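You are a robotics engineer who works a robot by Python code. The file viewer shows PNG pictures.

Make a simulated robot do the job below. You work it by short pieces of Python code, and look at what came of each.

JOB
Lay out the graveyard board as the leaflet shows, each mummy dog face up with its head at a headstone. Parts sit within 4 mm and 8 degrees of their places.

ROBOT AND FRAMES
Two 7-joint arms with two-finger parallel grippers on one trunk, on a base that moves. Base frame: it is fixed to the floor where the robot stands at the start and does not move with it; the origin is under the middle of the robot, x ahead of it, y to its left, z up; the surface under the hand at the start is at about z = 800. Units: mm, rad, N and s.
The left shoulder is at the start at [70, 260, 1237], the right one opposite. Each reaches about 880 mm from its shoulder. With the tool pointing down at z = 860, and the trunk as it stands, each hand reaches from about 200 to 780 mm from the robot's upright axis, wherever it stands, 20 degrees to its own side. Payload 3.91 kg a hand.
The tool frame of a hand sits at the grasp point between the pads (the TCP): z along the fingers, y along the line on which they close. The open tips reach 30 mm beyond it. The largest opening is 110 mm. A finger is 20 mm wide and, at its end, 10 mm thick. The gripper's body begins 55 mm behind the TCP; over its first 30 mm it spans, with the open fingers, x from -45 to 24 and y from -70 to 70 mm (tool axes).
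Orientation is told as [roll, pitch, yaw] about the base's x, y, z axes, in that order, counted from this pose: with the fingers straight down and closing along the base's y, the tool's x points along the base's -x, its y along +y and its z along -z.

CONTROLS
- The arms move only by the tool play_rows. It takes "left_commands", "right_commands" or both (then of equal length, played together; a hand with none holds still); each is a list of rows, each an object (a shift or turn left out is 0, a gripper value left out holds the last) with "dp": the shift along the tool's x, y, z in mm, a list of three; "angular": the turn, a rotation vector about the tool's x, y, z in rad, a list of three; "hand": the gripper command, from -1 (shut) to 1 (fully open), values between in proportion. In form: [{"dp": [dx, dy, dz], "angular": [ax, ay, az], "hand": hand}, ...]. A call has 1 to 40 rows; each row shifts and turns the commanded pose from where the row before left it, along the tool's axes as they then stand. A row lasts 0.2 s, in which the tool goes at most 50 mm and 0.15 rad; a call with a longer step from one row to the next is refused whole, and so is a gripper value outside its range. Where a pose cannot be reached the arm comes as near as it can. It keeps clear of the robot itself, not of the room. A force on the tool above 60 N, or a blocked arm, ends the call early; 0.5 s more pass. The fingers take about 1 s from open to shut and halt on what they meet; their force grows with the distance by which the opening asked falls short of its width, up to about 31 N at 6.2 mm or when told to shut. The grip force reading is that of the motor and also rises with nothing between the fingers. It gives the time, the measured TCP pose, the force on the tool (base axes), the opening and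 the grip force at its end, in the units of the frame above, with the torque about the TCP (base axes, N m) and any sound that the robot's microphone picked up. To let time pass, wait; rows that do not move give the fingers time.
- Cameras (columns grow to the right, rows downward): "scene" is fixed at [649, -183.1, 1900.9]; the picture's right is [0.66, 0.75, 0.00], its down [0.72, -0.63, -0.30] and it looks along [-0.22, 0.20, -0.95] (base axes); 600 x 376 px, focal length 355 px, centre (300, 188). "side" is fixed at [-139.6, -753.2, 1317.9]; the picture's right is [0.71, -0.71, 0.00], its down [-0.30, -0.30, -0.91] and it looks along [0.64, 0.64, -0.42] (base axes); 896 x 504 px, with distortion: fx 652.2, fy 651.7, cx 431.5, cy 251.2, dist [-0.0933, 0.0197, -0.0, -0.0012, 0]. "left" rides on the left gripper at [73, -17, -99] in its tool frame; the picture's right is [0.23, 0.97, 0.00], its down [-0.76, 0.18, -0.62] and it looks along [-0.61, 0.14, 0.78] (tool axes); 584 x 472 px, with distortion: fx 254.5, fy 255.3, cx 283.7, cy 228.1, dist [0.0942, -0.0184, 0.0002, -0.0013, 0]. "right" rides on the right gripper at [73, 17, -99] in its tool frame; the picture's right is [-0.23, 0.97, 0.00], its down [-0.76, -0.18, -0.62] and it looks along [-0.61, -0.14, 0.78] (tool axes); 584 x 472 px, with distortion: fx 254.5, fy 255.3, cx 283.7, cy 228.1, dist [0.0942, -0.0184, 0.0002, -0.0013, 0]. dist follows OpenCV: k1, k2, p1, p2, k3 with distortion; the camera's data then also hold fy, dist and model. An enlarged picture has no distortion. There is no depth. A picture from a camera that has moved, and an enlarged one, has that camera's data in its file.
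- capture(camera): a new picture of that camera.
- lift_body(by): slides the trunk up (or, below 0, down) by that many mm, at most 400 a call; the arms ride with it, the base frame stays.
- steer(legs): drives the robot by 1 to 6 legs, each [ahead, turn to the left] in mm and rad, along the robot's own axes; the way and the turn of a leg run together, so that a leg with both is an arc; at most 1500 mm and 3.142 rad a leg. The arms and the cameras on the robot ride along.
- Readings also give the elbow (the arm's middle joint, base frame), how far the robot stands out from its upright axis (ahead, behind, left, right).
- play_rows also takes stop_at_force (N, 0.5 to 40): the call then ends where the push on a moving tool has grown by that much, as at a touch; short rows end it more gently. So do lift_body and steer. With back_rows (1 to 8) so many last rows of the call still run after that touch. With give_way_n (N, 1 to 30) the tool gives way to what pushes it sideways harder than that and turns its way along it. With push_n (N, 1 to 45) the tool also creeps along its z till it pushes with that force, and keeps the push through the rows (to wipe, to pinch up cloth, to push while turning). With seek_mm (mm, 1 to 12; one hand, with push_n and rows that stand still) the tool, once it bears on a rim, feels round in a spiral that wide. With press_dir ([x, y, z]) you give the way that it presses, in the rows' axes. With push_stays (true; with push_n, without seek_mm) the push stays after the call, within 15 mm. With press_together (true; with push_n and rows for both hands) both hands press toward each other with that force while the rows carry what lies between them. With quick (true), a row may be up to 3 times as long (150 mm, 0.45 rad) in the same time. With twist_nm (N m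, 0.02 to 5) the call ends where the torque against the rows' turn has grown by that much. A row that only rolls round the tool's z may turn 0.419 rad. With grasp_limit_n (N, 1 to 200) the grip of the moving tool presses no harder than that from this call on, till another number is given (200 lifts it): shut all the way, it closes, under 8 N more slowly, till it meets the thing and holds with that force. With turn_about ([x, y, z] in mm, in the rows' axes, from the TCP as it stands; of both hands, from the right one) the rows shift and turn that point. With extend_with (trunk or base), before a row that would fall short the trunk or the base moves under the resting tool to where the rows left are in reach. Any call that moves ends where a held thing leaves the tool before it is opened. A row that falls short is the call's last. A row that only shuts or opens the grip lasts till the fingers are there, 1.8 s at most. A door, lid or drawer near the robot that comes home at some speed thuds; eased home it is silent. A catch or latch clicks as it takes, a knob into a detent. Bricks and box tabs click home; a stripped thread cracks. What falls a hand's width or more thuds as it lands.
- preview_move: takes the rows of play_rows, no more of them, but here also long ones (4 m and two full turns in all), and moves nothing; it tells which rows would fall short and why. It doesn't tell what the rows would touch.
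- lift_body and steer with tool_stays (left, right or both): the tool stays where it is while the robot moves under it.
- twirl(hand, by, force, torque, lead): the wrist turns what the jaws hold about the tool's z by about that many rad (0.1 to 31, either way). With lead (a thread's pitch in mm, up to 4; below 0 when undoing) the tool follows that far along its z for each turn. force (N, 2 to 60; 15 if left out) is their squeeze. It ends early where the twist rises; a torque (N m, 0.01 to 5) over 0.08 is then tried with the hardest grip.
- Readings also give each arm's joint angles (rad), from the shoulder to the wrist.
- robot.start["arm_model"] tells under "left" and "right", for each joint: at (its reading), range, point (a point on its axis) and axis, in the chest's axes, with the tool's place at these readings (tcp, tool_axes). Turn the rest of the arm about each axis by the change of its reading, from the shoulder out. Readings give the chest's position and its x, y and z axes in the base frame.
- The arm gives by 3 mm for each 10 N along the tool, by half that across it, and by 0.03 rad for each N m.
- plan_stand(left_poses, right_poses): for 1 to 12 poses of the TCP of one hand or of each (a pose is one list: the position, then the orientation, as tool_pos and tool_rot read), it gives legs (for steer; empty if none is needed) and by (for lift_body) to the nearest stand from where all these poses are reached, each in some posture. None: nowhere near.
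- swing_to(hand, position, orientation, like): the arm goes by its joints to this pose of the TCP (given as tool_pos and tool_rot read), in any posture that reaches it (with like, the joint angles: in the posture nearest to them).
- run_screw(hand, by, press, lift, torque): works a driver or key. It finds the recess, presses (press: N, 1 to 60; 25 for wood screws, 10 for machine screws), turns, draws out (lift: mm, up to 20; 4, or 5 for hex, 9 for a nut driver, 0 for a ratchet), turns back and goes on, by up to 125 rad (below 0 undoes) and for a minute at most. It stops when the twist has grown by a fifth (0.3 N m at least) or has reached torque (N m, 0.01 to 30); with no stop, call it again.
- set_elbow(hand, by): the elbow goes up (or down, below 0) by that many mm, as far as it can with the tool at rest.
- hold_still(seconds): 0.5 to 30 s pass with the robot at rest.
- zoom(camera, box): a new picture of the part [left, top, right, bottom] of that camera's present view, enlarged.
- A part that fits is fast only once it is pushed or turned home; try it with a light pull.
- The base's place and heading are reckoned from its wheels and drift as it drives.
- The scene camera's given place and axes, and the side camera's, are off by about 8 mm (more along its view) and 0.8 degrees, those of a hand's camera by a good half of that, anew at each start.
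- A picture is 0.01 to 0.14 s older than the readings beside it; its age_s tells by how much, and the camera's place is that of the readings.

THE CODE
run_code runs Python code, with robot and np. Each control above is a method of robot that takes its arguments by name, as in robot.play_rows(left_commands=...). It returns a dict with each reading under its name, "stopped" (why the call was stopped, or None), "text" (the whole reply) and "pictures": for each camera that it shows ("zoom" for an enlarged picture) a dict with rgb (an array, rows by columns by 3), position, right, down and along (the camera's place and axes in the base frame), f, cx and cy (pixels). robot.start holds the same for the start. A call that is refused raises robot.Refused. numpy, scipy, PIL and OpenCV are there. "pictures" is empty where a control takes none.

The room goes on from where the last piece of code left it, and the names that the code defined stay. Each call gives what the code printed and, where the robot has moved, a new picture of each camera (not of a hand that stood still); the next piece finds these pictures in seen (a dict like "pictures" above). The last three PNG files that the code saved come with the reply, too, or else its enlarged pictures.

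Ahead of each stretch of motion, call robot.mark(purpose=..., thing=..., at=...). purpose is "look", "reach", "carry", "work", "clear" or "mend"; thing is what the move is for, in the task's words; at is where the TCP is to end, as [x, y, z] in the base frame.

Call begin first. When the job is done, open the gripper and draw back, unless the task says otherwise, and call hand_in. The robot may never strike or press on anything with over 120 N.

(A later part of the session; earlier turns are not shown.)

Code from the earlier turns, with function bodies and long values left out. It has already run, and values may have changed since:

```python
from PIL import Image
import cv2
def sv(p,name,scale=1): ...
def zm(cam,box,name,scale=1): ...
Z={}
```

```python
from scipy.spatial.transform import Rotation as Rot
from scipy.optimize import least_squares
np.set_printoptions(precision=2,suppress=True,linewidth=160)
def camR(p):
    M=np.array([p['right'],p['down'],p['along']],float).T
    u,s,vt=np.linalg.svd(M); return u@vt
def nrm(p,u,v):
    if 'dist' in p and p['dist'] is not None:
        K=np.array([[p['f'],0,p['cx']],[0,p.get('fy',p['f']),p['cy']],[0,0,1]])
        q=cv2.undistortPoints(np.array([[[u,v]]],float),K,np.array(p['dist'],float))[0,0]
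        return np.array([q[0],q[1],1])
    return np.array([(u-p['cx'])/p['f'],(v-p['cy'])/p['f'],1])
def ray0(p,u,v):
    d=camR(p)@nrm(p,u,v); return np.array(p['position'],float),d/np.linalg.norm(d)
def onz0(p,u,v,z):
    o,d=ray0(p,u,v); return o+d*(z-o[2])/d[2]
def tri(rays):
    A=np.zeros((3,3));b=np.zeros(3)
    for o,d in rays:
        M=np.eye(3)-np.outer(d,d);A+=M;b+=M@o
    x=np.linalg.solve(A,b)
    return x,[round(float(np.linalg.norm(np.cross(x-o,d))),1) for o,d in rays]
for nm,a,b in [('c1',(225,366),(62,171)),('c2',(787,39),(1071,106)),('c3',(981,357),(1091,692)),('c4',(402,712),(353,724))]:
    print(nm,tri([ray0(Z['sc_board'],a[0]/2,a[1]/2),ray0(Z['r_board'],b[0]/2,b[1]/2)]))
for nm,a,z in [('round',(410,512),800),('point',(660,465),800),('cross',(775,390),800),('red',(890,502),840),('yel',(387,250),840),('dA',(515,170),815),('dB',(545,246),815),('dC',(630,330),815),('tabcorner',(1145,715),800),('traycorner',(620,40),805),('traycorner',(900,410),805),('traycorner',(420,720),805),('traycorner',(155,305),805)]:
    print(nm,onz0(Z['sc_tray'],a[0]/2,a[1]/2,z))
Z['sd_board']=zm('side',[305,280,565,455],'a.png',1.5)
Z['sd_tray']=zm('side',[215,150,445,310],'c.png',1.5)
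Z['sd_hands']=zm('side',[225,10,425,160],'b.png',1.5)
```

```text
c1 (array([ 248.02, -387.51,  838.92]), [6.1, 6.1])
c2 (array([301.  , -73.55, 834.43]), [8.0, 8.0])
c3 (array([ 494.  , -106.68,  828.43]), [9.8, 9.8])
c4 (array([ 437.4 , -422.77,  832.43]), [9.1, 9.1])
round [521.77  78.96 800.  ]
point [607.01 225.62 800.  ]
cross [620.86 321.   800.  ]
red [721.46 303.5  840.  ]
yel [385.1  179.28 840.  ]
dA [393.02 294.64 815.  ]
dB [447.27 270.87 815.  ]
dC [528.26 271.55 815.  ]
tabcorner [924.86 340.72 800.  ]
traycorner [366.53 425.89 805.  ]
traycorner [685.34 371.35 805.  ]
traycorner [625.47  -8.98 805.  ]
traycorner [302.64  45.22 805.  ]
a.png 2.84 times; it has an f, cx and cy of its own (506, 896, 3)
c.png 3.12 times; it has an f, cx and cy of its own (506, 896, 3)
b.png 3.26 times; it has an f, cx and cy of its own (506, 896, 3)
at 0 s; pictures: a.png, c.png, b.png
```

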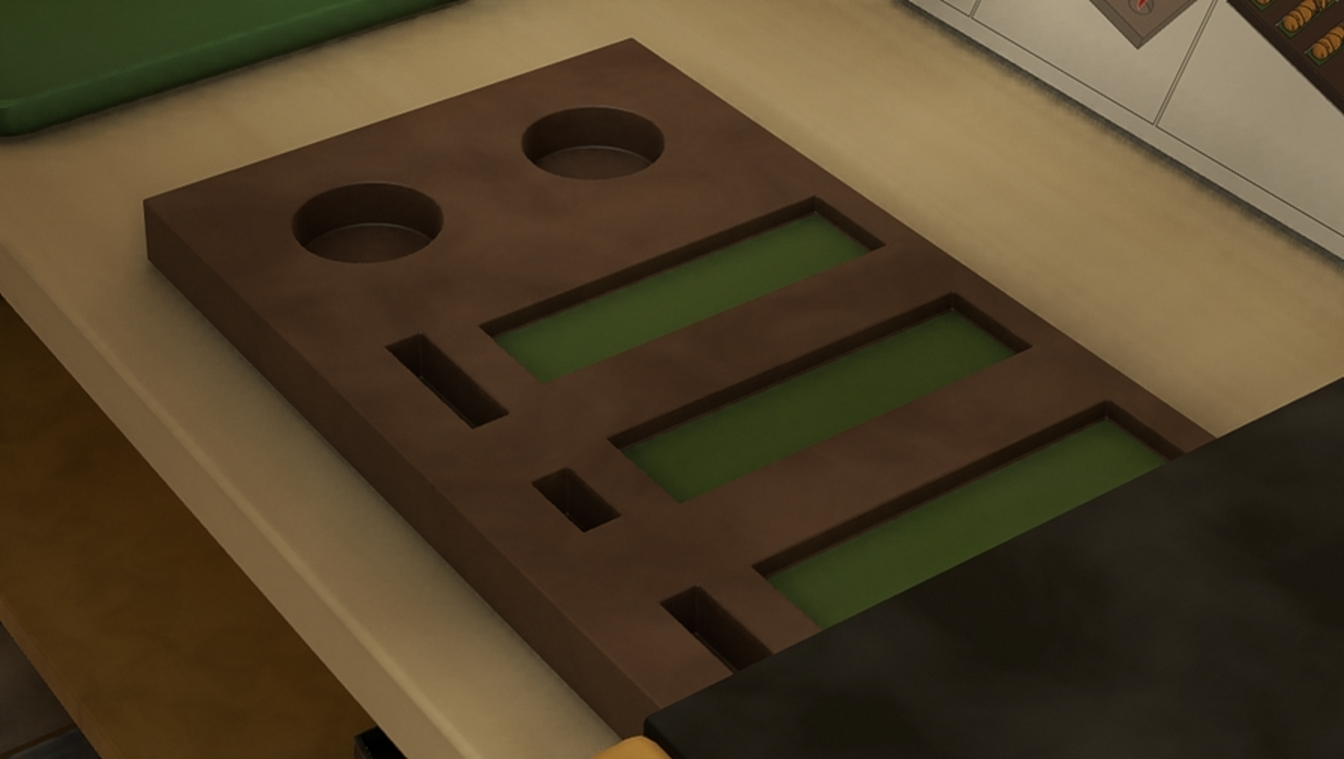

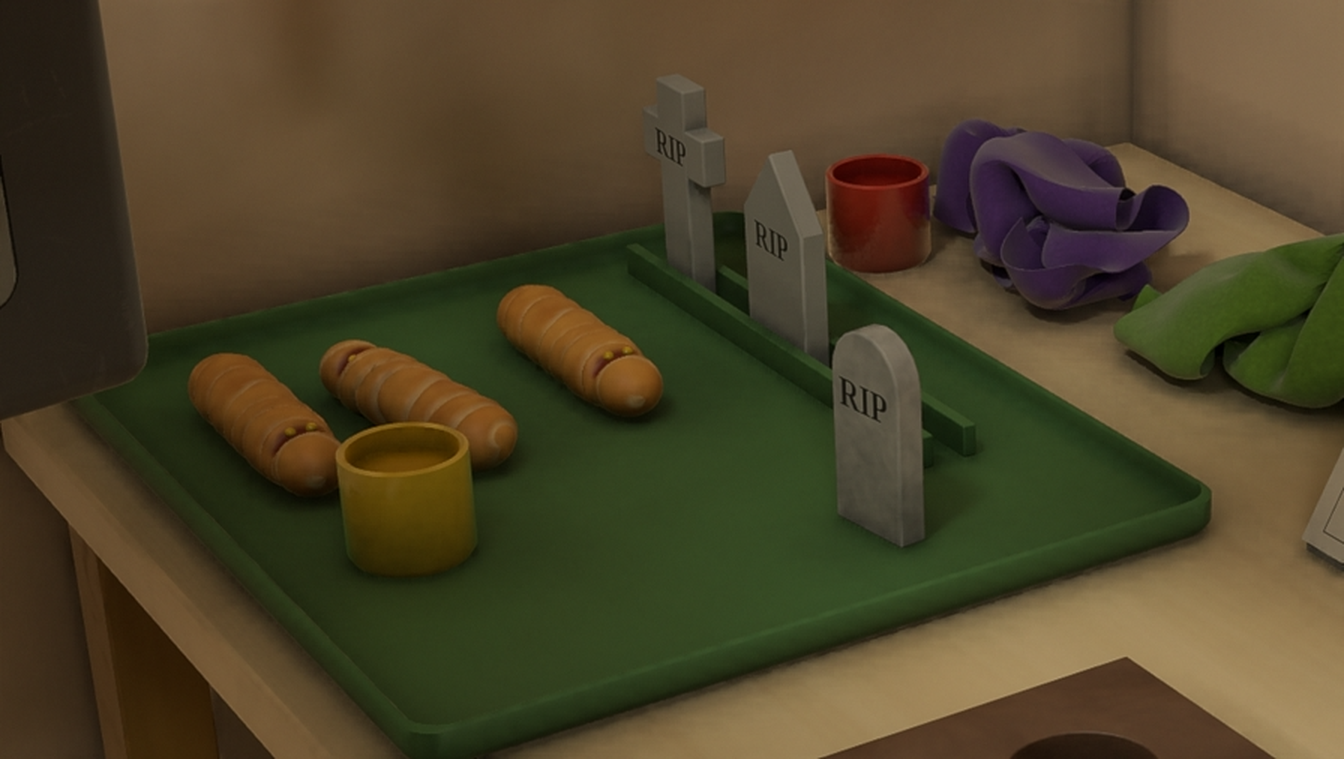

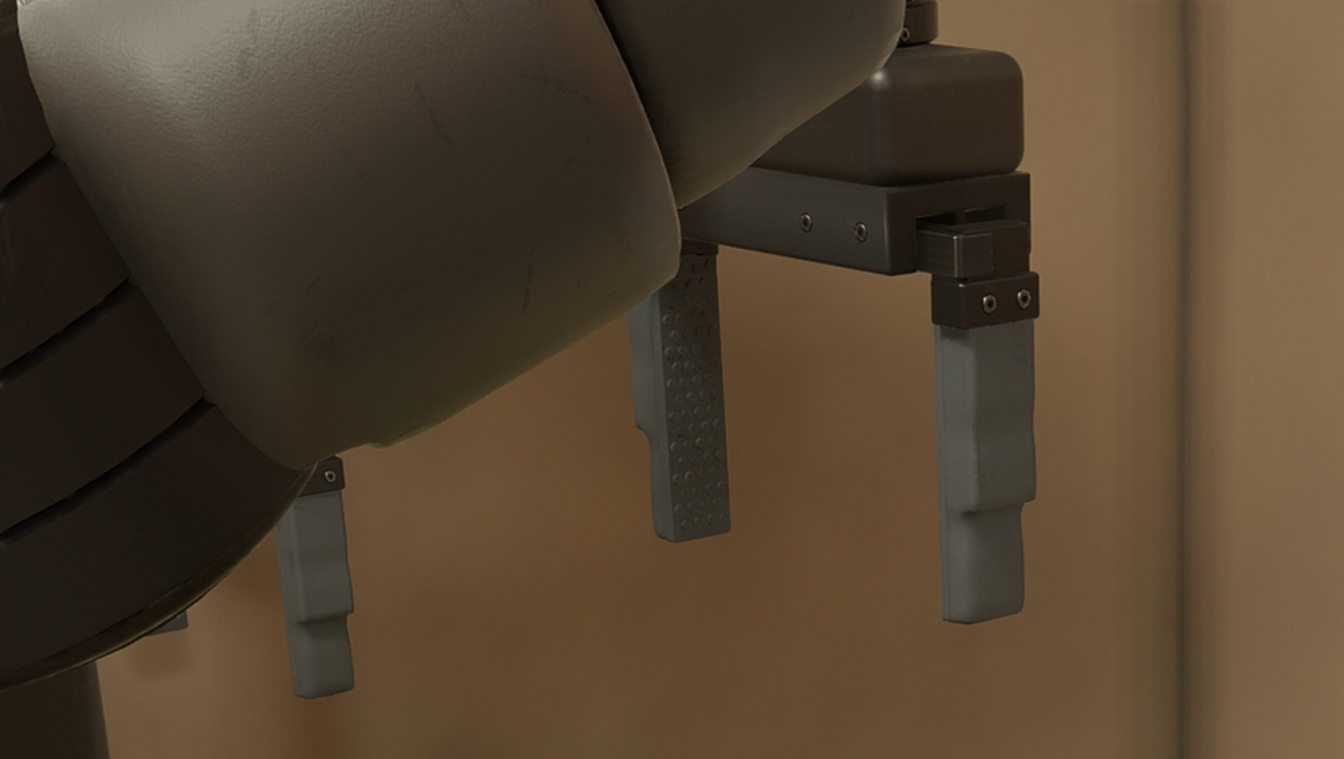

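```python
Z['l_f1']=zm('left',[110,120,230,240],'a.png',2)
Z['l_f2']=zm('left',[340,170,460,290],'b.png',2)
Z['r_f1']=zm('right',[110,180,230,300],'c1.png',1)
Z['r_f2']=zm('right',[345,130,465,250],'c2.png',1)
Image.fromarray(np.hstack([Z['r_f1']['rgb'],Z['r_f2']['rgb']]).astype(np.uint8)).resize((584*3,int(475*1.5)),Image.LANCZOS).save('c.png')
import os; os.remove('c1.png'); os.remove('c2.png')
R0=np.diag([-1.,1,-1])
def Rtool(rpy): return Rot.from_euler('xyz',rpy).as_matrix()@R0
def proj0(p,X):
    q=camR(p).T@(np.array(X)-p['position']); return np.array([p['cx']+p['f']*q[0]/q[2],p['cy']+p['f']*q[1]/q[2]])
S=robot.start
for h,ks in [('left',['l_f1','l_f2']),('right',['r_f1','r_f2'])]:
    P=np.array(S[h+'_tool_pos']);R=Rtool(S[h+'_tool_rot'])
    print(h,R.T@(Z[ks[0]]['position']-P),R.T@camR(Z[ks[0]]))
    for k,y in zip(ks,(-55,55)):
        for x in (10,-10):
            print(k,x,y,proj0(Z[k],P+R@[x,y,30])*(2 if h=='left' else 1.5), proj0(Z['sd_hands'],P+R@[x,y,30])*1.5)
```

```text
a.png 4.04 times; it has an f, cx and cy of its own (475, 584, 3)
b.png 4.00 times; it has an f, cx and cy of its own (475, 584, 3)
c1.png 4.01 times; it has an f, cx and cy of its own (475, 584, 3)
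c2.png 4.03 times; it has an f, cx and cy of its own (475, 584, 3)
left [ 74.82 -17.17 -99.39] [[ 0.23 -0.76 -0.61]
 [ 0.97  0.18  0.14]
 [ 0.   -0.62  0.78]]
l_f1 10 -55 [687.92 278.19] [288.56 715.74]
l_f1 -10 -55 [688.99 538.51] [337.94 704.54]
l_f2 10 55 [430.58 213.01] [138.24 657.99]
l_f2 -10 55 [317.78 422.16] [186.32 648.05]
right [ 73.9   16.3  -99.19] [[-0.23 -0.76 -0.61]
 [ 0.97 -0.18 -0.14]
 [-0.   -0.62  0.78]]
r_f1 10 -55 [538.15  92.77] [934.11 638.4 ]
r_f1 -10 -55 [623.12 251.36] [994.29 623.69]
r_f2 10 55 [324.   140.05] [668.76 563.77]
r_f2 -10 55 [322.39 336.63] [727.97 551.33]
at 0 s; pictures: a.png, b.png, c.png
```

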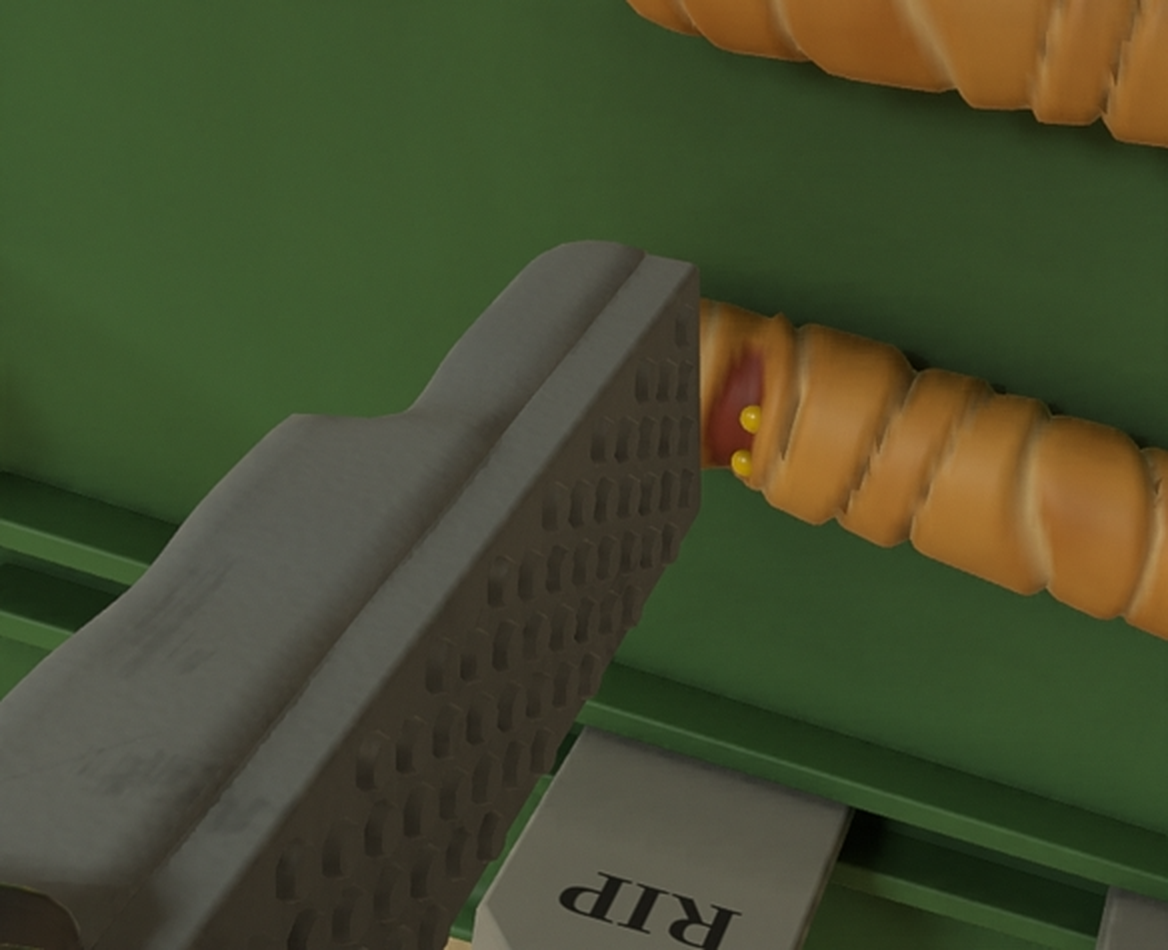

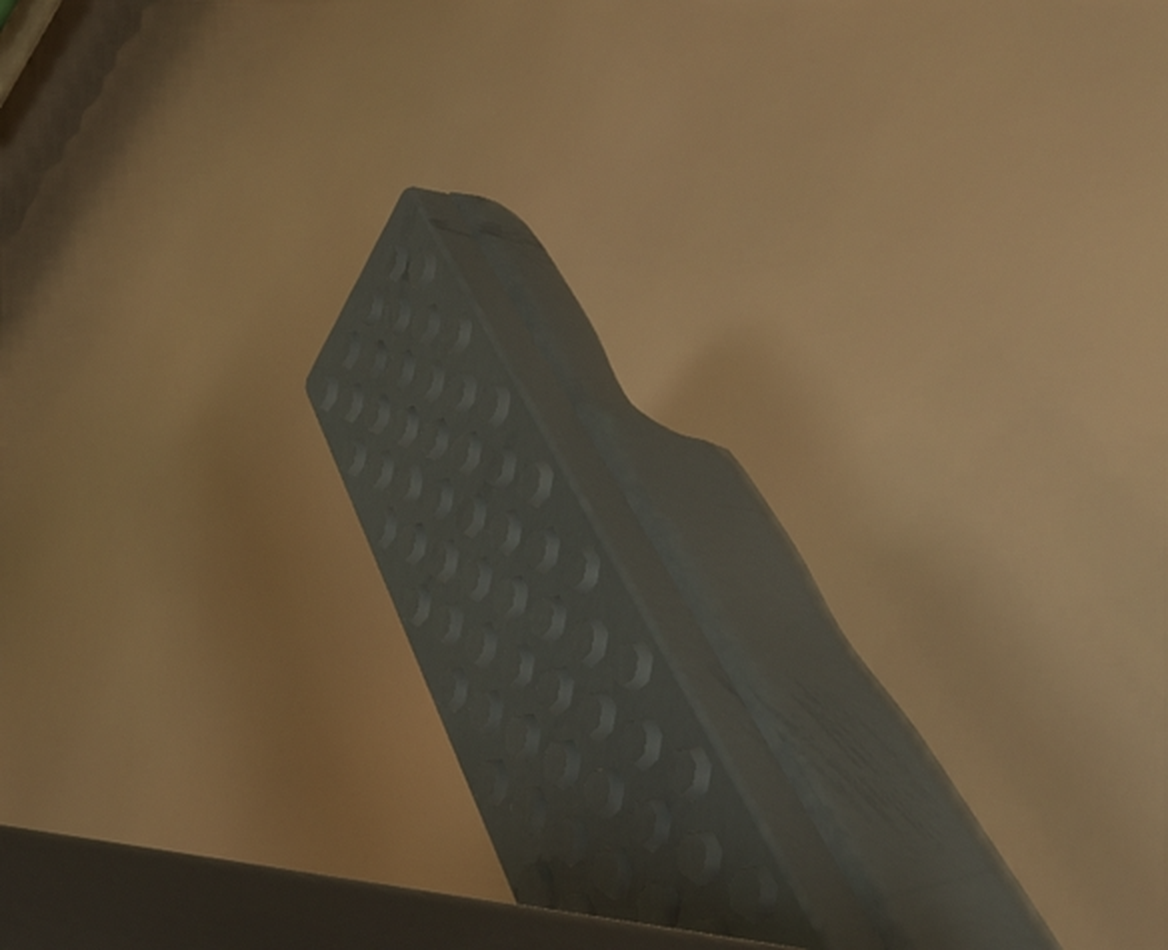

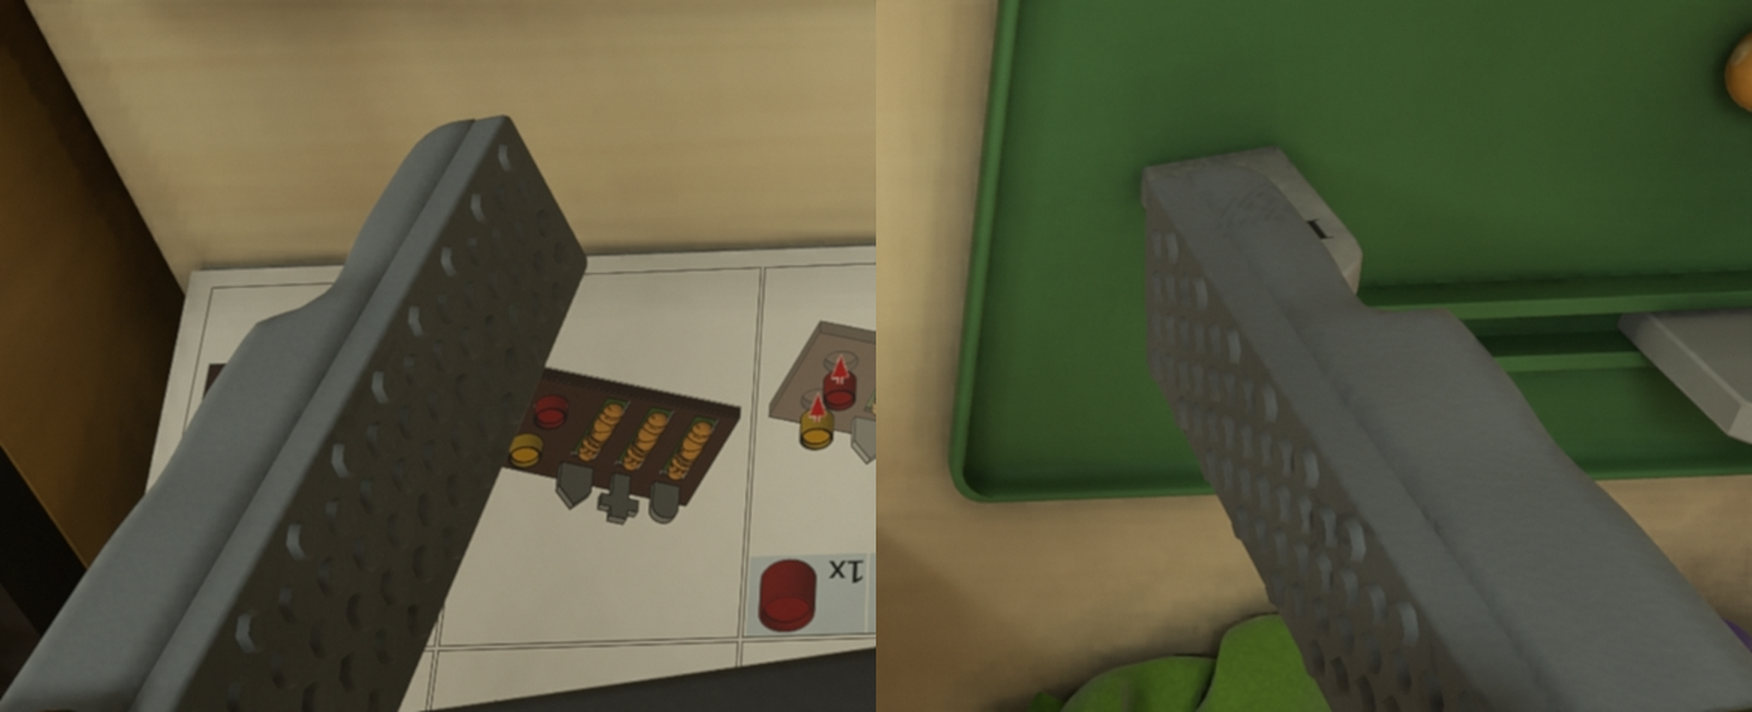

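```python
OBS=[]  # cam, pic, u, v, name, sigma(px of pic)
def add(cam,p,sc,d,sig=1.0):
    for n,(u,v) in d.items(): OBS.append((cam,p,u/sc,v/sc,n,sig))
def quad(n,l): return {n+c:q for c,q in zip('abcd',l) if q is not None}
add('scene',Z['sc_board'],2,{**quad('B',[(225,366),None,(981,357),(402,712)]),**quad('s1',[(287,379),(359,336),(370,356),(298,400)]),**quad('s2',[(422,300),(469,271),(480,292),(433,320)]),**quad('s3',[(523,240),(610,188),(622,209),(535,262)]),**quad('g1',[(317,428),(383,388),(503,620),(436,661)]),**quad('g2',[(440,354),(505,315),(629,543),(563,584)]),**quad('g3',[(562,282),(625,243),(752,467),(688,508)])},0.6)
add('right',Z['r_board'],2,{**quad('B',[(62,171),(1071,106),(1091,692),(353,724)]),**quad('s1',[(174,251),(292,244),(311,289),(194,295)]),**quad('s2',[(395,237),(474,232),(489,278),(411,282)]),**quad('s3',[(565,227),(717,218),(726,264),(578,272)]),**quad('g1',[(229,350),(329,344),(480,692),(397,696)]),**quad('g2',[(421,339),(523,333),(637,684),(554,688)]),**quad('g3',[(614,327),(719,322),(798,676),(713,681)])},0.6)
add('side',Z['sd_board'],1.5,{**quad('B',[None,(144,200),(632,38),None]),**quad('s3',[(472,428),(386,346),(421,333),(509,412)]),**quad('s2',[(584,532),(532,482),(569,467),(621,516)]),**quad('s1',[None,(660,603),(698,585),None]),**quad('g3',[(545,383),(480,326),(815,196),(886,244)]),**quad('g2',[(682,503),(608,438),(952,292),(1032,346)]),**quad('g1',[None,(751,566),(1108,401),None])},0.8)
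add('scene',Z['sc_tray'],2,{'eA1':(471,189),'eA2':(477,197),'eB1':(585,204),'eB2':(591,211),'yel':(387,250)},0.8)
add('scene',Z['sc_st'],2,{'eC1':(480,208),'eC2':(494,229),'red':(1061,501),'apn':(682,336),'apf':(700,360)},0.8)
add('left',Z['l_tray'],2,{'eA1':(612,188),'eA2':(606,218),'eB1':(731,402),'eB2':(728,426)},0.5)
add('left',Z['l_tray'],2,{'yel':(319,125)},2)
add('left',Z['l_f1'],2,{'eC1':(751,418),'eC2':(742,463)},0.8)
add('right',Z['r_tray'],2,{'eA1':(1061,101),'eA2':(1048,130),'eB1':(1140,247),'eB2':(1132,272),'eC1':(883,481),'eC2':(875,498),'red':(926,815),'apn':(910,721),'apf':(900,739)},0.7)
add('right',Z['r_tray'],2,{'yel':(848,167)},1.5)
add('side',Z['sd_tray'],1.5,{'eA1':(290,432),'eA2':(310,427),'eC1':(610,355),'eC2':(628,350),'yel':(403,448),'red':(878,171),'apn':(770,153),'apf':(791,150),'rb1':(901,547),'rb2':(839,514)},0.9)
add('left',Z['l_tray'],2,{'rb1':(94,435),'rb2':(197,458)},0.8)
add('right',Z['r_f2'],1.5,{'rb1':(1143-876,167),'rb2':(1278-876,146)},1.5)
KNOWN=[] # cam,pic,u,v,X,sigma_mm
def mountR(h):
    s=1 if h=='right' else -1
    r=np.array([-s*0.2272,0.9738,0]);a=np.array([-0.6070,-s*0.1416,0.7820]);a/=np.linalg.norm(a);d=np.cross(a,r)
    return np.array([r,d,a]).T
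def toolpose(rd,h): return np.array(rd[h+'_tool_pos'],float),Rtool(rd[h+'_tool_rot'])
def addk(cam,p,sc,uv,rd,h,loc,sig=0.7):
    P,R=toolpose(rd,h); KNOWN.append((cam,p,uv[0]/sc,uv[1]/sc,P+R@np.array(loc,float),sig))
addk('left',Z['l_f1'],2,(698,264),S,'left',(10,-55,30));addk('left',Z['l_f1'],2,(700,515),S,'left',(-10,-55,30))
addk('left',Z['l_f2'],2,(408,185),S,'left',(10,55,30));addk('left',Z['l_f2'],2,(304,384),S,'left',(-10,55,30))
addk('right',Z['r_f1'],1.5,(509,114),S,'right',(10,-55,30));addk('right',Z['r_f1'],1.5,(589,263),S,'right',(-10,-55,30))
addk('right',Z['r_f2'],1.5,(1147-876,176),S,'right',(10,55,30),1.5);addk('right',Z['r_f2'],1.5,(1148-876,364),S,'right',(-10,55,30),1)
addk('side',Z['sd_hands'],1.5,(675,543),S,'right',(10,55,30));addk('side',Z['sd_hands'],1.5,(731,531),S,'right',(-10,55,30))
addk('side',Z['sd_hands'],1.5,(188,627),S,'left',(-10,55,30));addk('side',Z['sd_hands'],1.5,(943,618),S,'right',(10,-55,30),1);addk('side',Z['sd_hands'],1.5,(295,695),S,'left',(10,-55,30),1)
CAMS=['scene','side','left','right']
COR={c:np.zeros(6) for c in CAMS}
def campose(cam,p,cor=None):
    c=(cor or COR)[cam];R=camR(p)
    return np.array(p['position'],float)+R@c[:3],R@Rot.from_rotvec(c[3:]).as_matrix()
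def ray(cam,p,u,v):
    o,R=campose(cam,p);d=R@nrm(p,u,v);return o,d/np.linalg.norm(d)
def onz(cam,p,u,v,z):
    o,d=ray(cam,p,u,v);return o+d*(z-o[2])/d[2]
def proj(cam,p,X,cor=None):
    o,R=campose(cam,p,cor);q=(np.atleast_2d(X)-o)@R
    if 'dist' in p:
        K=np.array([[p['f'],0,p['cx']],[0,p.get('fy',p['f']),p['cy']],[0,0,1]])
        return cv2.projectPoints(q,np.zeros(3),np.zeros(3),K,np.array(p['dist'],float))[0][:,0]
    return np.c_[p['cx']+p['f']*q[:,0]/q[:,2],p['cy']+p['f']*q[:,1]/q[:,2]]
PT={}
def BA(verbose=True):
    global COR,PT
    names=sorted({o[4] for o in OBS if sum(q[4]==o[4] for q in OBS)>1})
    X0=[tri([ray(o[0],o[1],o[2],o[3]) for o in OBS if o[4]==n])[0] for n in names]
    ix={n:i for i,n in enumerate(names)}
    ob=[o for o in OBS if o[4] in ix]
    allo=ob+KNOWN
    Rs=np.array([camR(o[1]) for o in allo]);Ps=np.array([o[1]['position'] for o in allo],float);ci=np.array([CAMS.index(o[0]) for o in allo])
    N=np.array([nrm(o[1],o[2],o[3])[:2] for o in allo]);F=np.array([o[1]['f'] for o in allo]);sg=np.array([o[5] for o in allo])
    pi=np.array([ix[o[4]] for o in ob]);KX=np.array([o[4] for o in KNOWN])
    bi=[i for i,n in enumerate(names) if n[0] in 'Bsg']
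    def res(x):
        c=x[:24].reshape(4,6);X=x[25:].reshape(-1,3)
        W=np.vstack([X[pi],KX])
        q=np.einsum('nij,ni->nj',Rs,W-Ps)-c[ci,:3]
        q=np.einsum('nij,ni->nj',Rot.from_rotvec(c[:,3:]).as_matrix()[ci],q)
        e=q[:,:2]/q[:,2:]-N
        w=np.r_[F[:len(ob)],q[len(ob):,2]]/sg
        pr=c/np.array([[6,6,12,.01,.01,.01]]*2+[[3,3,5,.006,.006,.006]]*2)
        return np.r_[(e*w[:,None]).ravel(),pr.ravel(),(X[bi,2]-x[24])/0.1]
    s=least_squares(res,np.r_[np.concatenate([COR[c] for c in CAMS]),825,np.ravel(X0)],loss='soft_l1',f_scale=2,x_scale='jac')
    COR={c:s.x[6*i:6*i+6] for i,c in enumerate(CAMS)};PT=dict(zip(names,s.x[25:].reshape(-1,3)))
    r=s.fun[:2*len(allo)].reshape(-1,2)
    cov=np.linalg.pinv(s.jac.T@s.jac);sd=np.sqrt(np.diag(cov))
    for i,c in enumerate(CAMS): print(c,COR[c][:3],np.degrees(COR[c][3:]),'+-',sd[6*i:6*i+3],np.degrees(sd[6*i+3:6*i+6]))
    print('zb',s.x[24],sd[24],'rms',np.sqrt((r**2).mean()))
    for o,e in zip(allo,r):
        if np.abs(e).max()>2: print('  big',o[0],o[4],e)
    if verbose:
        for n in names: print(n,PT[n],sd[25+3*ix[n]:28+3*ix[n]])
BA()
```

```text
scene [-4.18  1.88  1.34] [-0.28 -0.4   0.5 ] +- [3.54 3.55 2.21] [0.19 0.18 0.1 ]
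side [-3.37  2.49 -4.02] [-0.19  0.21 -0.33] +- [1.51 1.39 2.98] [0.07 0.09 0.08]
left [ 1.14  2.86 -3.78] [ 0.14 -0.29  0.34] +- [0.76 0.76 0.78] [0.22 0.22 0.16]
right [ 3.13 -2.29 -3.68] [-0.24  0.44 -0.49] +- [0.54 0.56 0.65] [0.11 0.1  0.08]
zb 825.2543551045355 1.035885668170879 rms 0.47924907949800755
  big scene eB1 [-3.06 -1.04]
Ba [ 242.59 -399.91  825.25] [1.2  1.28 1.04]
Bb [297.   -77.24 825.26] [0.64 0.59 1.04]
Bc [ 492.52 -110.63  825.26] [0.8  0.68 1.04]
Bd [ 437.03 -432.53  825.26] [1.04 1.46 1.04]
apf [609.59 208.24 897.66] [1.07 0.86 1.02]
apn [600.03 209.69 897.99] [1.05 0.86 1.01]
eA1 [385.39 241.94 827.77] [0.61 0.7  0.93]
eA2 [393.76 240.63 827.93] [0.62 0.69 0.94]
eB1 [442.35 289.02 828.28] [0.74 0.76 1.16]
eB2 [450.92 289.2  829.02] [0.76 0.76 1.16]
eC1 [518.92 218.56 828.02] [0.83 0.69 1.01]
eC2 [527.22 217.19 828.14] [0.85 0.7  1.02]
g1a [ 298.63 -383.3   825.25] [1.07 1.25 1.04]
g1b [ 304.41 -347.16  825.23] [0.98 1.08 1.04]
g1c [ 435.32 -369.85  825.23] [0.95 1.22 1.04]
g1d [ 429.21 -405.71  825.26] [1.   1.37 1.04]
g2a [ 310.18 -314.9   825.24] [0.93 0.99 1.04]
g2b [ 316.26 -278.63  825.24] [0.87 0.9  1.04]
g2c [ 446.74 -300.93  825.26] [0.88 1.04 1.04]
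g2d [ 440.93 -337.14  825.26] [0.92 1.13 1.04]
g3a [ 321.57 -246.32  825.26] [0.82 0.82 1.04]
g3b [ 327.85 -209.91  825.25] [0.77 0.74 1.04]
g3c [ 458.4  -232.07  825.25] [0.82 0.87 1.04]
g3d [ 452.72 -268.37  825.26] [0.85 0.96 1.04]
rb1 [518.4   36.05 805.18] [0.98 0.8  1.29]
rb2 [520.06  74.64 805.11] [0.96 0.78 1.24]
red [720.14 284.6  841.69] [1.38 1.09 1.25]
s1a [ 269.   -380.43  825.25] [1.11 1.22 1.04]
s1b [ 275.77 -340.45  825.23] [1.01 1.05 1.04]
s1c [ 288.29 -342.5   825.24] [1.   1.06 1.04]
s1d [ 281.34 -382.81  825.26] [1.09 1.23 1.04]
s2a [ 281.59 -305.19  825.27] [0.95 0.95 1.04]
s2b [ 286.13 -278.66  825.27] [0.91 0.89 1.04]
s2c [ 298.72 -280.92  825.26] [0.89 0.89 1.04]
s2d [ 293.94 -307.38  825.27] [0.94 0.97 1.04]
s3a [ 291.22 -247.98  825.27] [0.86 0.82 1.04]
s3b [ 299.94 -197.96  825.26] [0.78 0.71 1.04]
s3c [ 312.44 -200.19  825.25] [0.77 0.71 1.04]
s3d [ 303.91 -250.09  825.28] [0.85 0.83 1.04]
yel [386.44 162.03 846.82] [0.69 0.86 1.01]
at 0 s; pictures: none, as the robot has not moved
```

```python
Z['sd_round']=zm('side',[340,205,410,275],'a.png',1.5)
Z['sd_cross']=zm('side',[312,155,400,232],'b.png',1.5)
Z['sc_wall']=zm('scene',[395,150,505,270],'c.png',2)
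```

```text
a.png 7.20 times; it has an f, cx and cy of its own (506, 896, 3)
b.png 6.52 times; it has an f, cx and cy of its own (506, 896, 3)
c.png 3.13 times; it has an f, cx and cy of its own (376, 600, 3)
at 0 s; pictures: a.png, b.png, c.png
```

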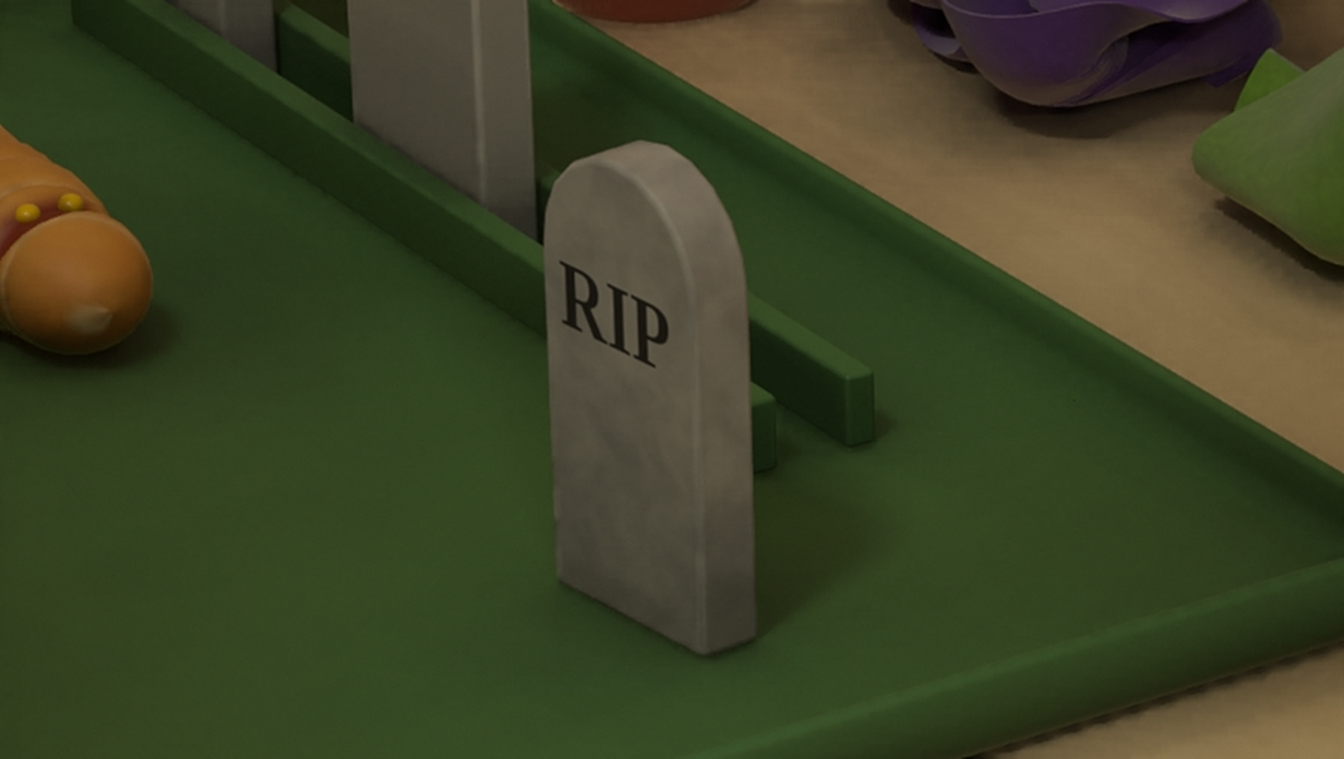

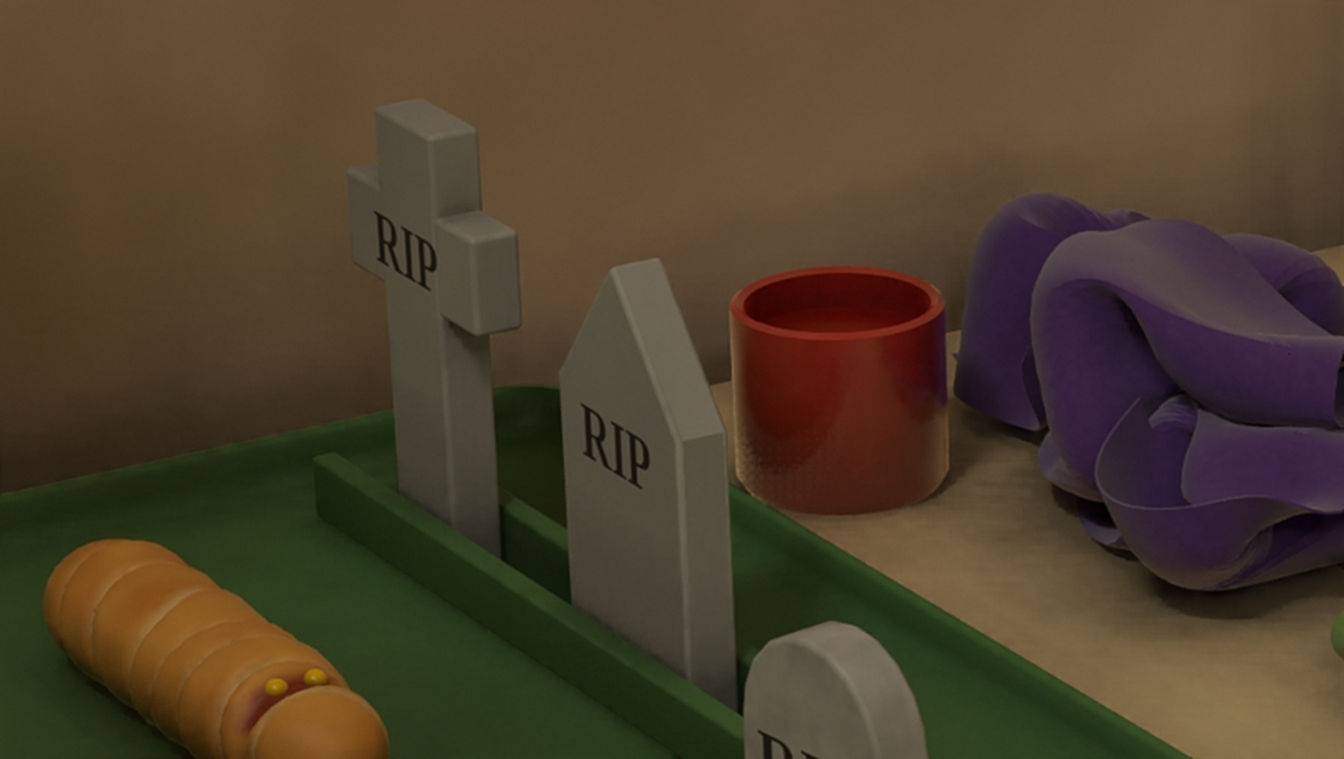

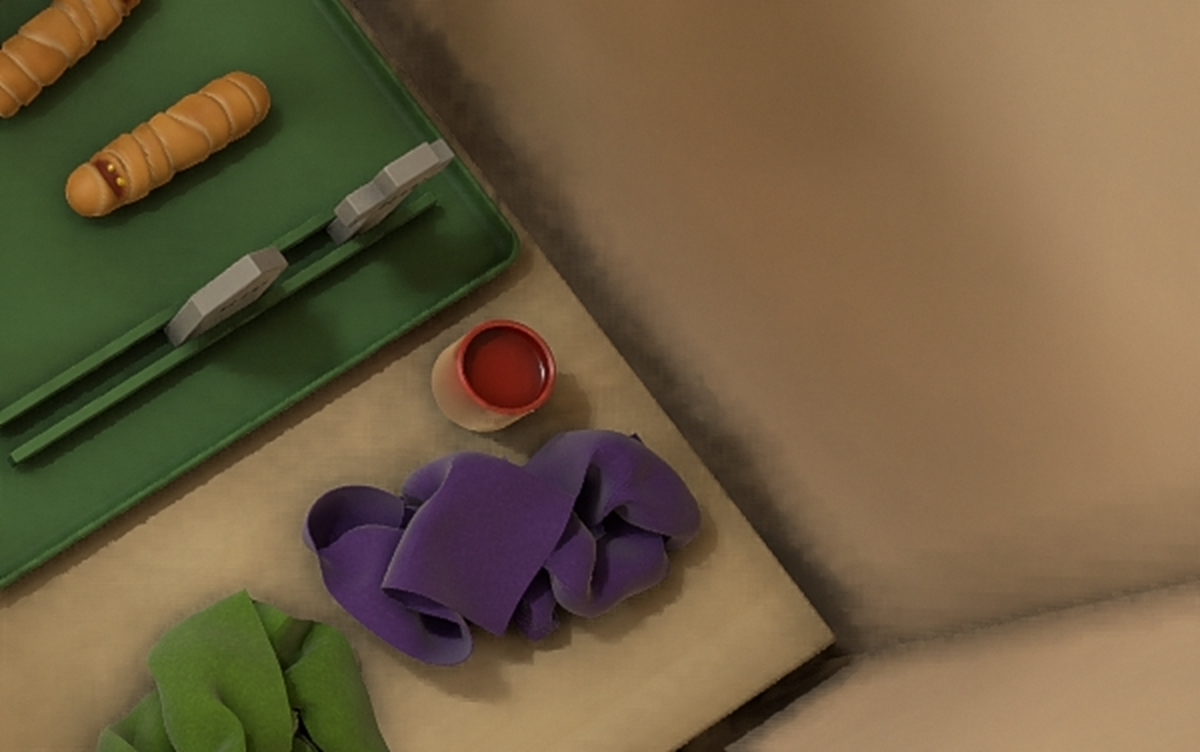

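```python
def Rz(a): return Rot.from_euler('z',a).as_matrix()
def fitmodel(fn,x0,obs,pri=None):
    def res(x):
        M=fn(x);r=[]
        for cam,p,sc,d in obs:
            for n,(u,v) in d.items():
                o,dd=ray(cam,p,u/sc,v/sc); r+=list(np.cross(M[n]-o,dd))
        if pri: r+=[(x[i]-v)/s*0.4 for i,(v,s) in pri.items()]
        return np.array(r)
    s=least_squares(res,x0,loss='soft_l1',f_scale=0.7); print('rms',np.sqrt((s.fun**2).mean()*1.5).round(2),'max',np.abs(s.fun).max().round(2)); return s.x
# names: n/f near/far face, r/l = -y/+y, level
def stone(x):
    cx,cy,yaw,t,w,z0,z1,z2,w2=x;R=Rz(np.radians(yaw));M={}
    for a,sx in (('n',-1),('f',1)):
        for b,sy in (('r',-1),('l',1),('m',0)):
            for c,z in (('0',z0),('1',z1),('2',z2)):
                M[a+b+c]=np.array([cx,cy,0])+R@[sx*t/2,sy*w/2,z]
                M[a+b.upper()+c]=np.array([cx,cy,0])+R@[sx*t/2,sy*w2/2,z]
    return M
xr=fitmodel(stone,[524,55,-2,10,38,805,870,890,38],[('side',Z['sd_round'],1.5,{'nr0':(705,657),'nl0':(558,580),'fr0':(757,638),'nm2':(613,160)}),('left',Z['l_tray'],2,{'nr0':(94,435),'nl0':(197,458),'fl0':(205,484)})])
print('round',xr)
xp=fitmodel(stone,[605,209,-9,10,48,805,870,898,48],[('side',Z['sd_cross'],1.5,{'nm2':(612,267),'fm2':(659,258),'nr1':(681,440),'fr1':(726,430),'nl1':(559,372)}),('scene',Z['sc_st'],2,{'nm2':(682,336),'fm2':(700,360),'nl1':(721,323),'fl1':(740,348),'nr1':(595,401),'fr1':(612,427)}),('right',Z['r_tray'],2,{'nm2':(910,721),'fm2':(900,739),'nl1':(923,682),'nr1':(814,686),'fr1':(806,706)}),('left',Z['l_f1'],2,{'nr1':(478,906)})])
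print('point',xp)
xc=fitmodel(stone,[620,300,-9,10,24,868,888,908,54],[('side',Z['sd_cross'],1.5,{'nl2':(375,107),'fl2':(421,98),'nr2':(430,138),'fr2':(477,128),'nR1':(471,242),'fR1':(517,233),'nL1':(346,171),'nR0':(477,336),'fR0':(521,327),'nL0':(352,261)}),('scene',Z['sc_st'],2,{'nr2':(882,208),'fr2':(901,234),'nl2':(944,169),'fl2':(964,196),'nL1':(968,165),'fL1':(987,191),'nR1':(824,253),'fR1':(843,279)}),('right',Z['r_tray'],2,{'fr2':(1089,742),'fl2':(1152,739),'nl2':(1163,719),'nr2':(1100,721),'fR1':(1019,720),'nR1':(1031,701)}),('left',Z['l_tray'],2,{'nR0':(627,789),'nL0':(745,819)})])
print('cross',xc)
print('table left edge',onz('scene',Z['sc_wall'],835/2,640/2,800),onz('scene',Z['sc_wall'],560/2,275/2,800),onz('left',Z['l_tray'],1153/2,192/2,800))
print('table near edge',onz('right',Z['r_board'],0,40/2,800),onz('scene',Z['sc_board'],165/2,348/2,800))
# room corner: vertical line seen in side and scene
def vline(cam,p,u,v):
    o,d=ray(cam,p,u,v); d=d.copy(); d[2]=0;o=o.copy();o[2]=0;return o,d/np.linalg.norm(d)
print('corner',tri([vline('side',Z['sd_tray'],1132/1.5,60/1.5),vline('scene',Z['sc_wall'],1100/2,600/2)]),tri([vline('side',Z['sd_hands'],1187/1.5,300/1.5),vline('scene',Z['sc_wall'],900/2,648/2)]))
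for n,uv in [('cloth',(590,430)),('cloth',(555,440)),('cloth',(525,465)),('cloth',(470,452))]: print(n,onz('scene',Z['sc_wall'],uv[0]/2,uv[1]/2,835))
print('red d',np.linalg.norm(onz('side',Z['sd_cross'],730/1.5,305/1.5,841.7)-onz('side',Z['sd_cross'],946/1.5,302/1.5,841.7)), onz('side',Z['sd_cross'],838/1.5,303/1.5,841.7))
print('base circle',[onz('scene',S['pictures']['scene'],u,v,z) for z in (200,300) for u,v in [(194,178),(207,203),(292,155),(275,128)]])
d=np.radians
LP=[[620,300,905,0,0,d(80)],[290,-293,910,0,0,d(80)],[720,285,845,0,0,d(80)],[393,280,840,0,0,d(80)],[367,-376,857,0,0,d(-10)],[390,-239,857,0,0,d(170)],[279,-361,895,0,0,d(80)]]
print(robot.plan_stand(left_poses=LP)['text'])
for q in LP: print(q[:3],robot.plan_stand(left_poses=[q])['text'],'|',robot.plan_stand(right_poses=[q])['text'])
```

```text
rms 0.18 max 0.34
round [524.88  55.25  -2.07  11.19  39.   804.89 869.98 886.41  38.  ]
rms 0.34 max 1.06
point [604.75 208.92  -9.71  10.12  49.88 770.7  868.26 897.68  48.  ]
rms 0.41 max 1.24
cross [620.16 297.21  -9.71  10.48  25.3  864.96 885.44 903.89  57.39]
table left edge [921.64 321.21 800.  ] [708.63 360.09 800.  ] [349.66 420.14 800.  ]
table near edge [ 206.14 -411.11  800.  ] [ 205.04 -423.31  800.  ]
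corner (array([943.91, 342.6 ,   0.  ]), [0.0, 0.0]) (array([943.76, 339.63,   0.  ]), [0.0, 0.0])
cloth [768.95 294.78 835.  ]
cloth [761.05 278.39 835.  ]
cloth [759.74 258.34 835.  ]
cloth [737.83 243.22 835.  ]
red d 47.875835801916026 [719.42 284.13 841.7 ]
base circle [array([-149.86, -221.49,  200.  ]), array([  -1.27, -251.  ,  200.  ]), array([ 85.32, 232.25, 200.  ]), array([-90.33, 265.89, 200.  ]), array([-102.95, -219.47,  300.  ]), array([  36.91, -247.25,  300.  ]), array([118.4 , 207.56, 300.  ]), array([-46.92, 239.22, 300.  ])]
legs: [[0.0, -1.571], [-75.0, 0.0], [0.0, 0.524]]
by: 0.0
[620, 300, 905] legs: []
by: -100.0 | legs: [[0.0, -1.571], [-150.0, 0.0], [0.0, 2.094]]
by: -100.0
[290, -293, 910] legs: [[0.0, 0.785], [-212.1, 0.0], [0.0, -1.047]]
by: 0.0 | legs: []
by: 100.0
[720, 285, 845] legs: [[0.0, -0.524]]
by: -100.0 | legs: [[0.0, -1.571], [-75.0, 0.0], [0.0, 2.618]]
by: -100.0
[393, 280, 840] legs: []
by: 0.0 | legs: [[0.0, -1.571], [-75.0, 0.0], [0.0, 1.833]]
by: 0.0
[367, -376, 857] legs: [[0.0, 1.326], [-309.2, 0.0], [0.0, -1.326]]
by: 0.0 | legs: []
by: 0.0
[390, -239, 857] legs: [[0.0, -1.571], [75.0, 0.0], [0.0, 1.309]]
by: 0.0 | legs: []
by: 0.0
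[279, -361, 895] legs: [[0.0, 0.785], [-212.1, 0.0], [0.0, -1.047]]
by: 0.0 | legs: []
by: 100.0
at 0 s; pictures: scene, side
```

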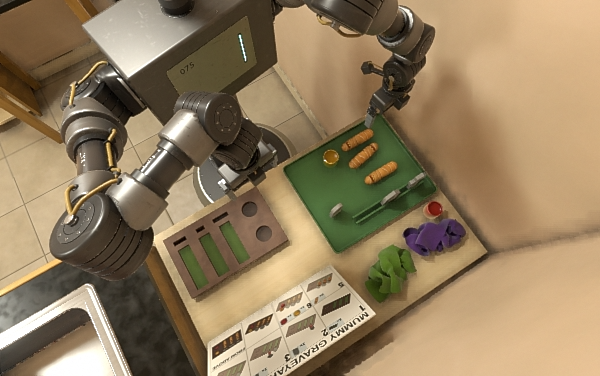

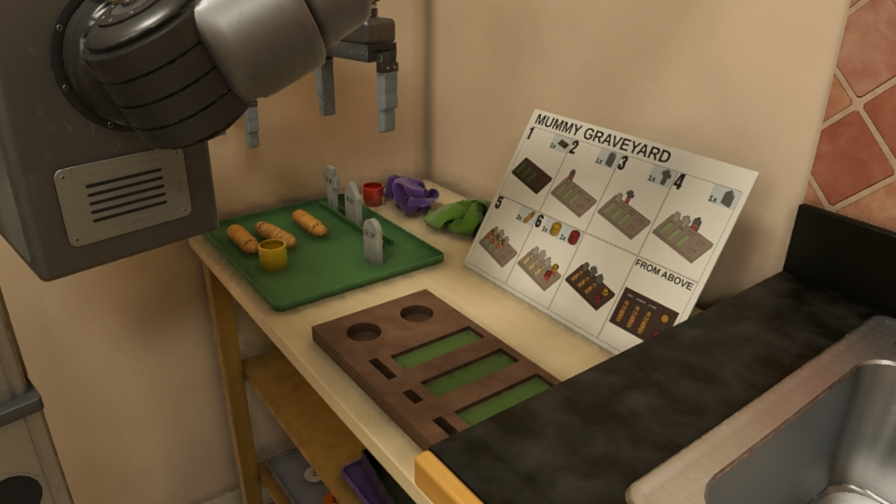

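```python
import time
L={'round':[525,55,890,88],'slot1':[279,-361,895,80],'cross':[620,297,905,80],'crossup':[620,297,990,80],'slot2':[290,-293,905,80],'slot2up':[290,-293,990,80],'point':[605,209,895,80],'slot3':[302,-224,895,80],'dA':[393,280,840,80],'g1':[367,-376,857,-10],'g1b':[367,-376,857,170],'g2':[378,-308,857,-10],'g3':[390,-239,857,170],'yel':[386,162,850,80],'h1':[345,-135,860,80],'red':[720,285,845,80],'redup':[720,285,930,80],'h2':[438,-150,860,80]}
def hyp(q,head,dx=0,dy=0,dz=0):
    p=Rz(-d(head))@(np.array(q[:3],float)-[dx,dy,dz]); y=d(q[3]-head); y=(y+np.pi)%(2*np.pi)-np.pi
    return [float(v) for v in p]+[0,0,float(y)]
t=time.time()
for head in (-35,-45,-55,-65):
    for dz in (0,-100):
        bad=[]
        for n,q in L.items():
            r=robot.plan_stand(left_poses=[hyp(q,head,0,0,dz)])
            if r.get('legs') is None or len(r['legs']) or r['by']!=0: bad.append(n+('' if r.get('legs') is None or len(r['legs']) else str(r['by'])))
        print(head,dz,bad,round(time.time()-t))
        if time.time()-t>45: break
    if time.time()-t>45: break
```

```text
-35 0 ['slot1', 'slot2', 'slot2up', 'slot3100.0', 'g1', 'g1b', 'g2', 'yel100.0', 'red-100.0'] 2
-35 -100 ['slot1', 'slot2', 'slot2up', 'slot3', 'dA100.0', 'g1', 'g1b', 'g2-200.0', 'yel'] 5
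-45 0 ['slot2100.0', 'slot2up-100.0', 'g1-100.0', 'g1b-100.0', 'g2100.0', 'yel100.0'] 7
-45 -100 ['slot1100.0', 'slot2-100.0', 'dA100.0', 'g2-100.0', 'yel'] 10
-55 0 ['g1-100.0', 'g2100.0', 'yel100.0'] 12
-55 -100 ['dA100.0', 'g2-100.0', 'yel', 'h1100.0'] 14
-65 0 ['g1-100.0', 'g2100.0', 'yel100.0', 'h1100.0'] 16
-65 -100 ['round100.0', 'slot3100.0', 'g2-100.0', 'yel', 'h1', 'h2100.0'] 18
at 0 s; pictures: scene, side
```

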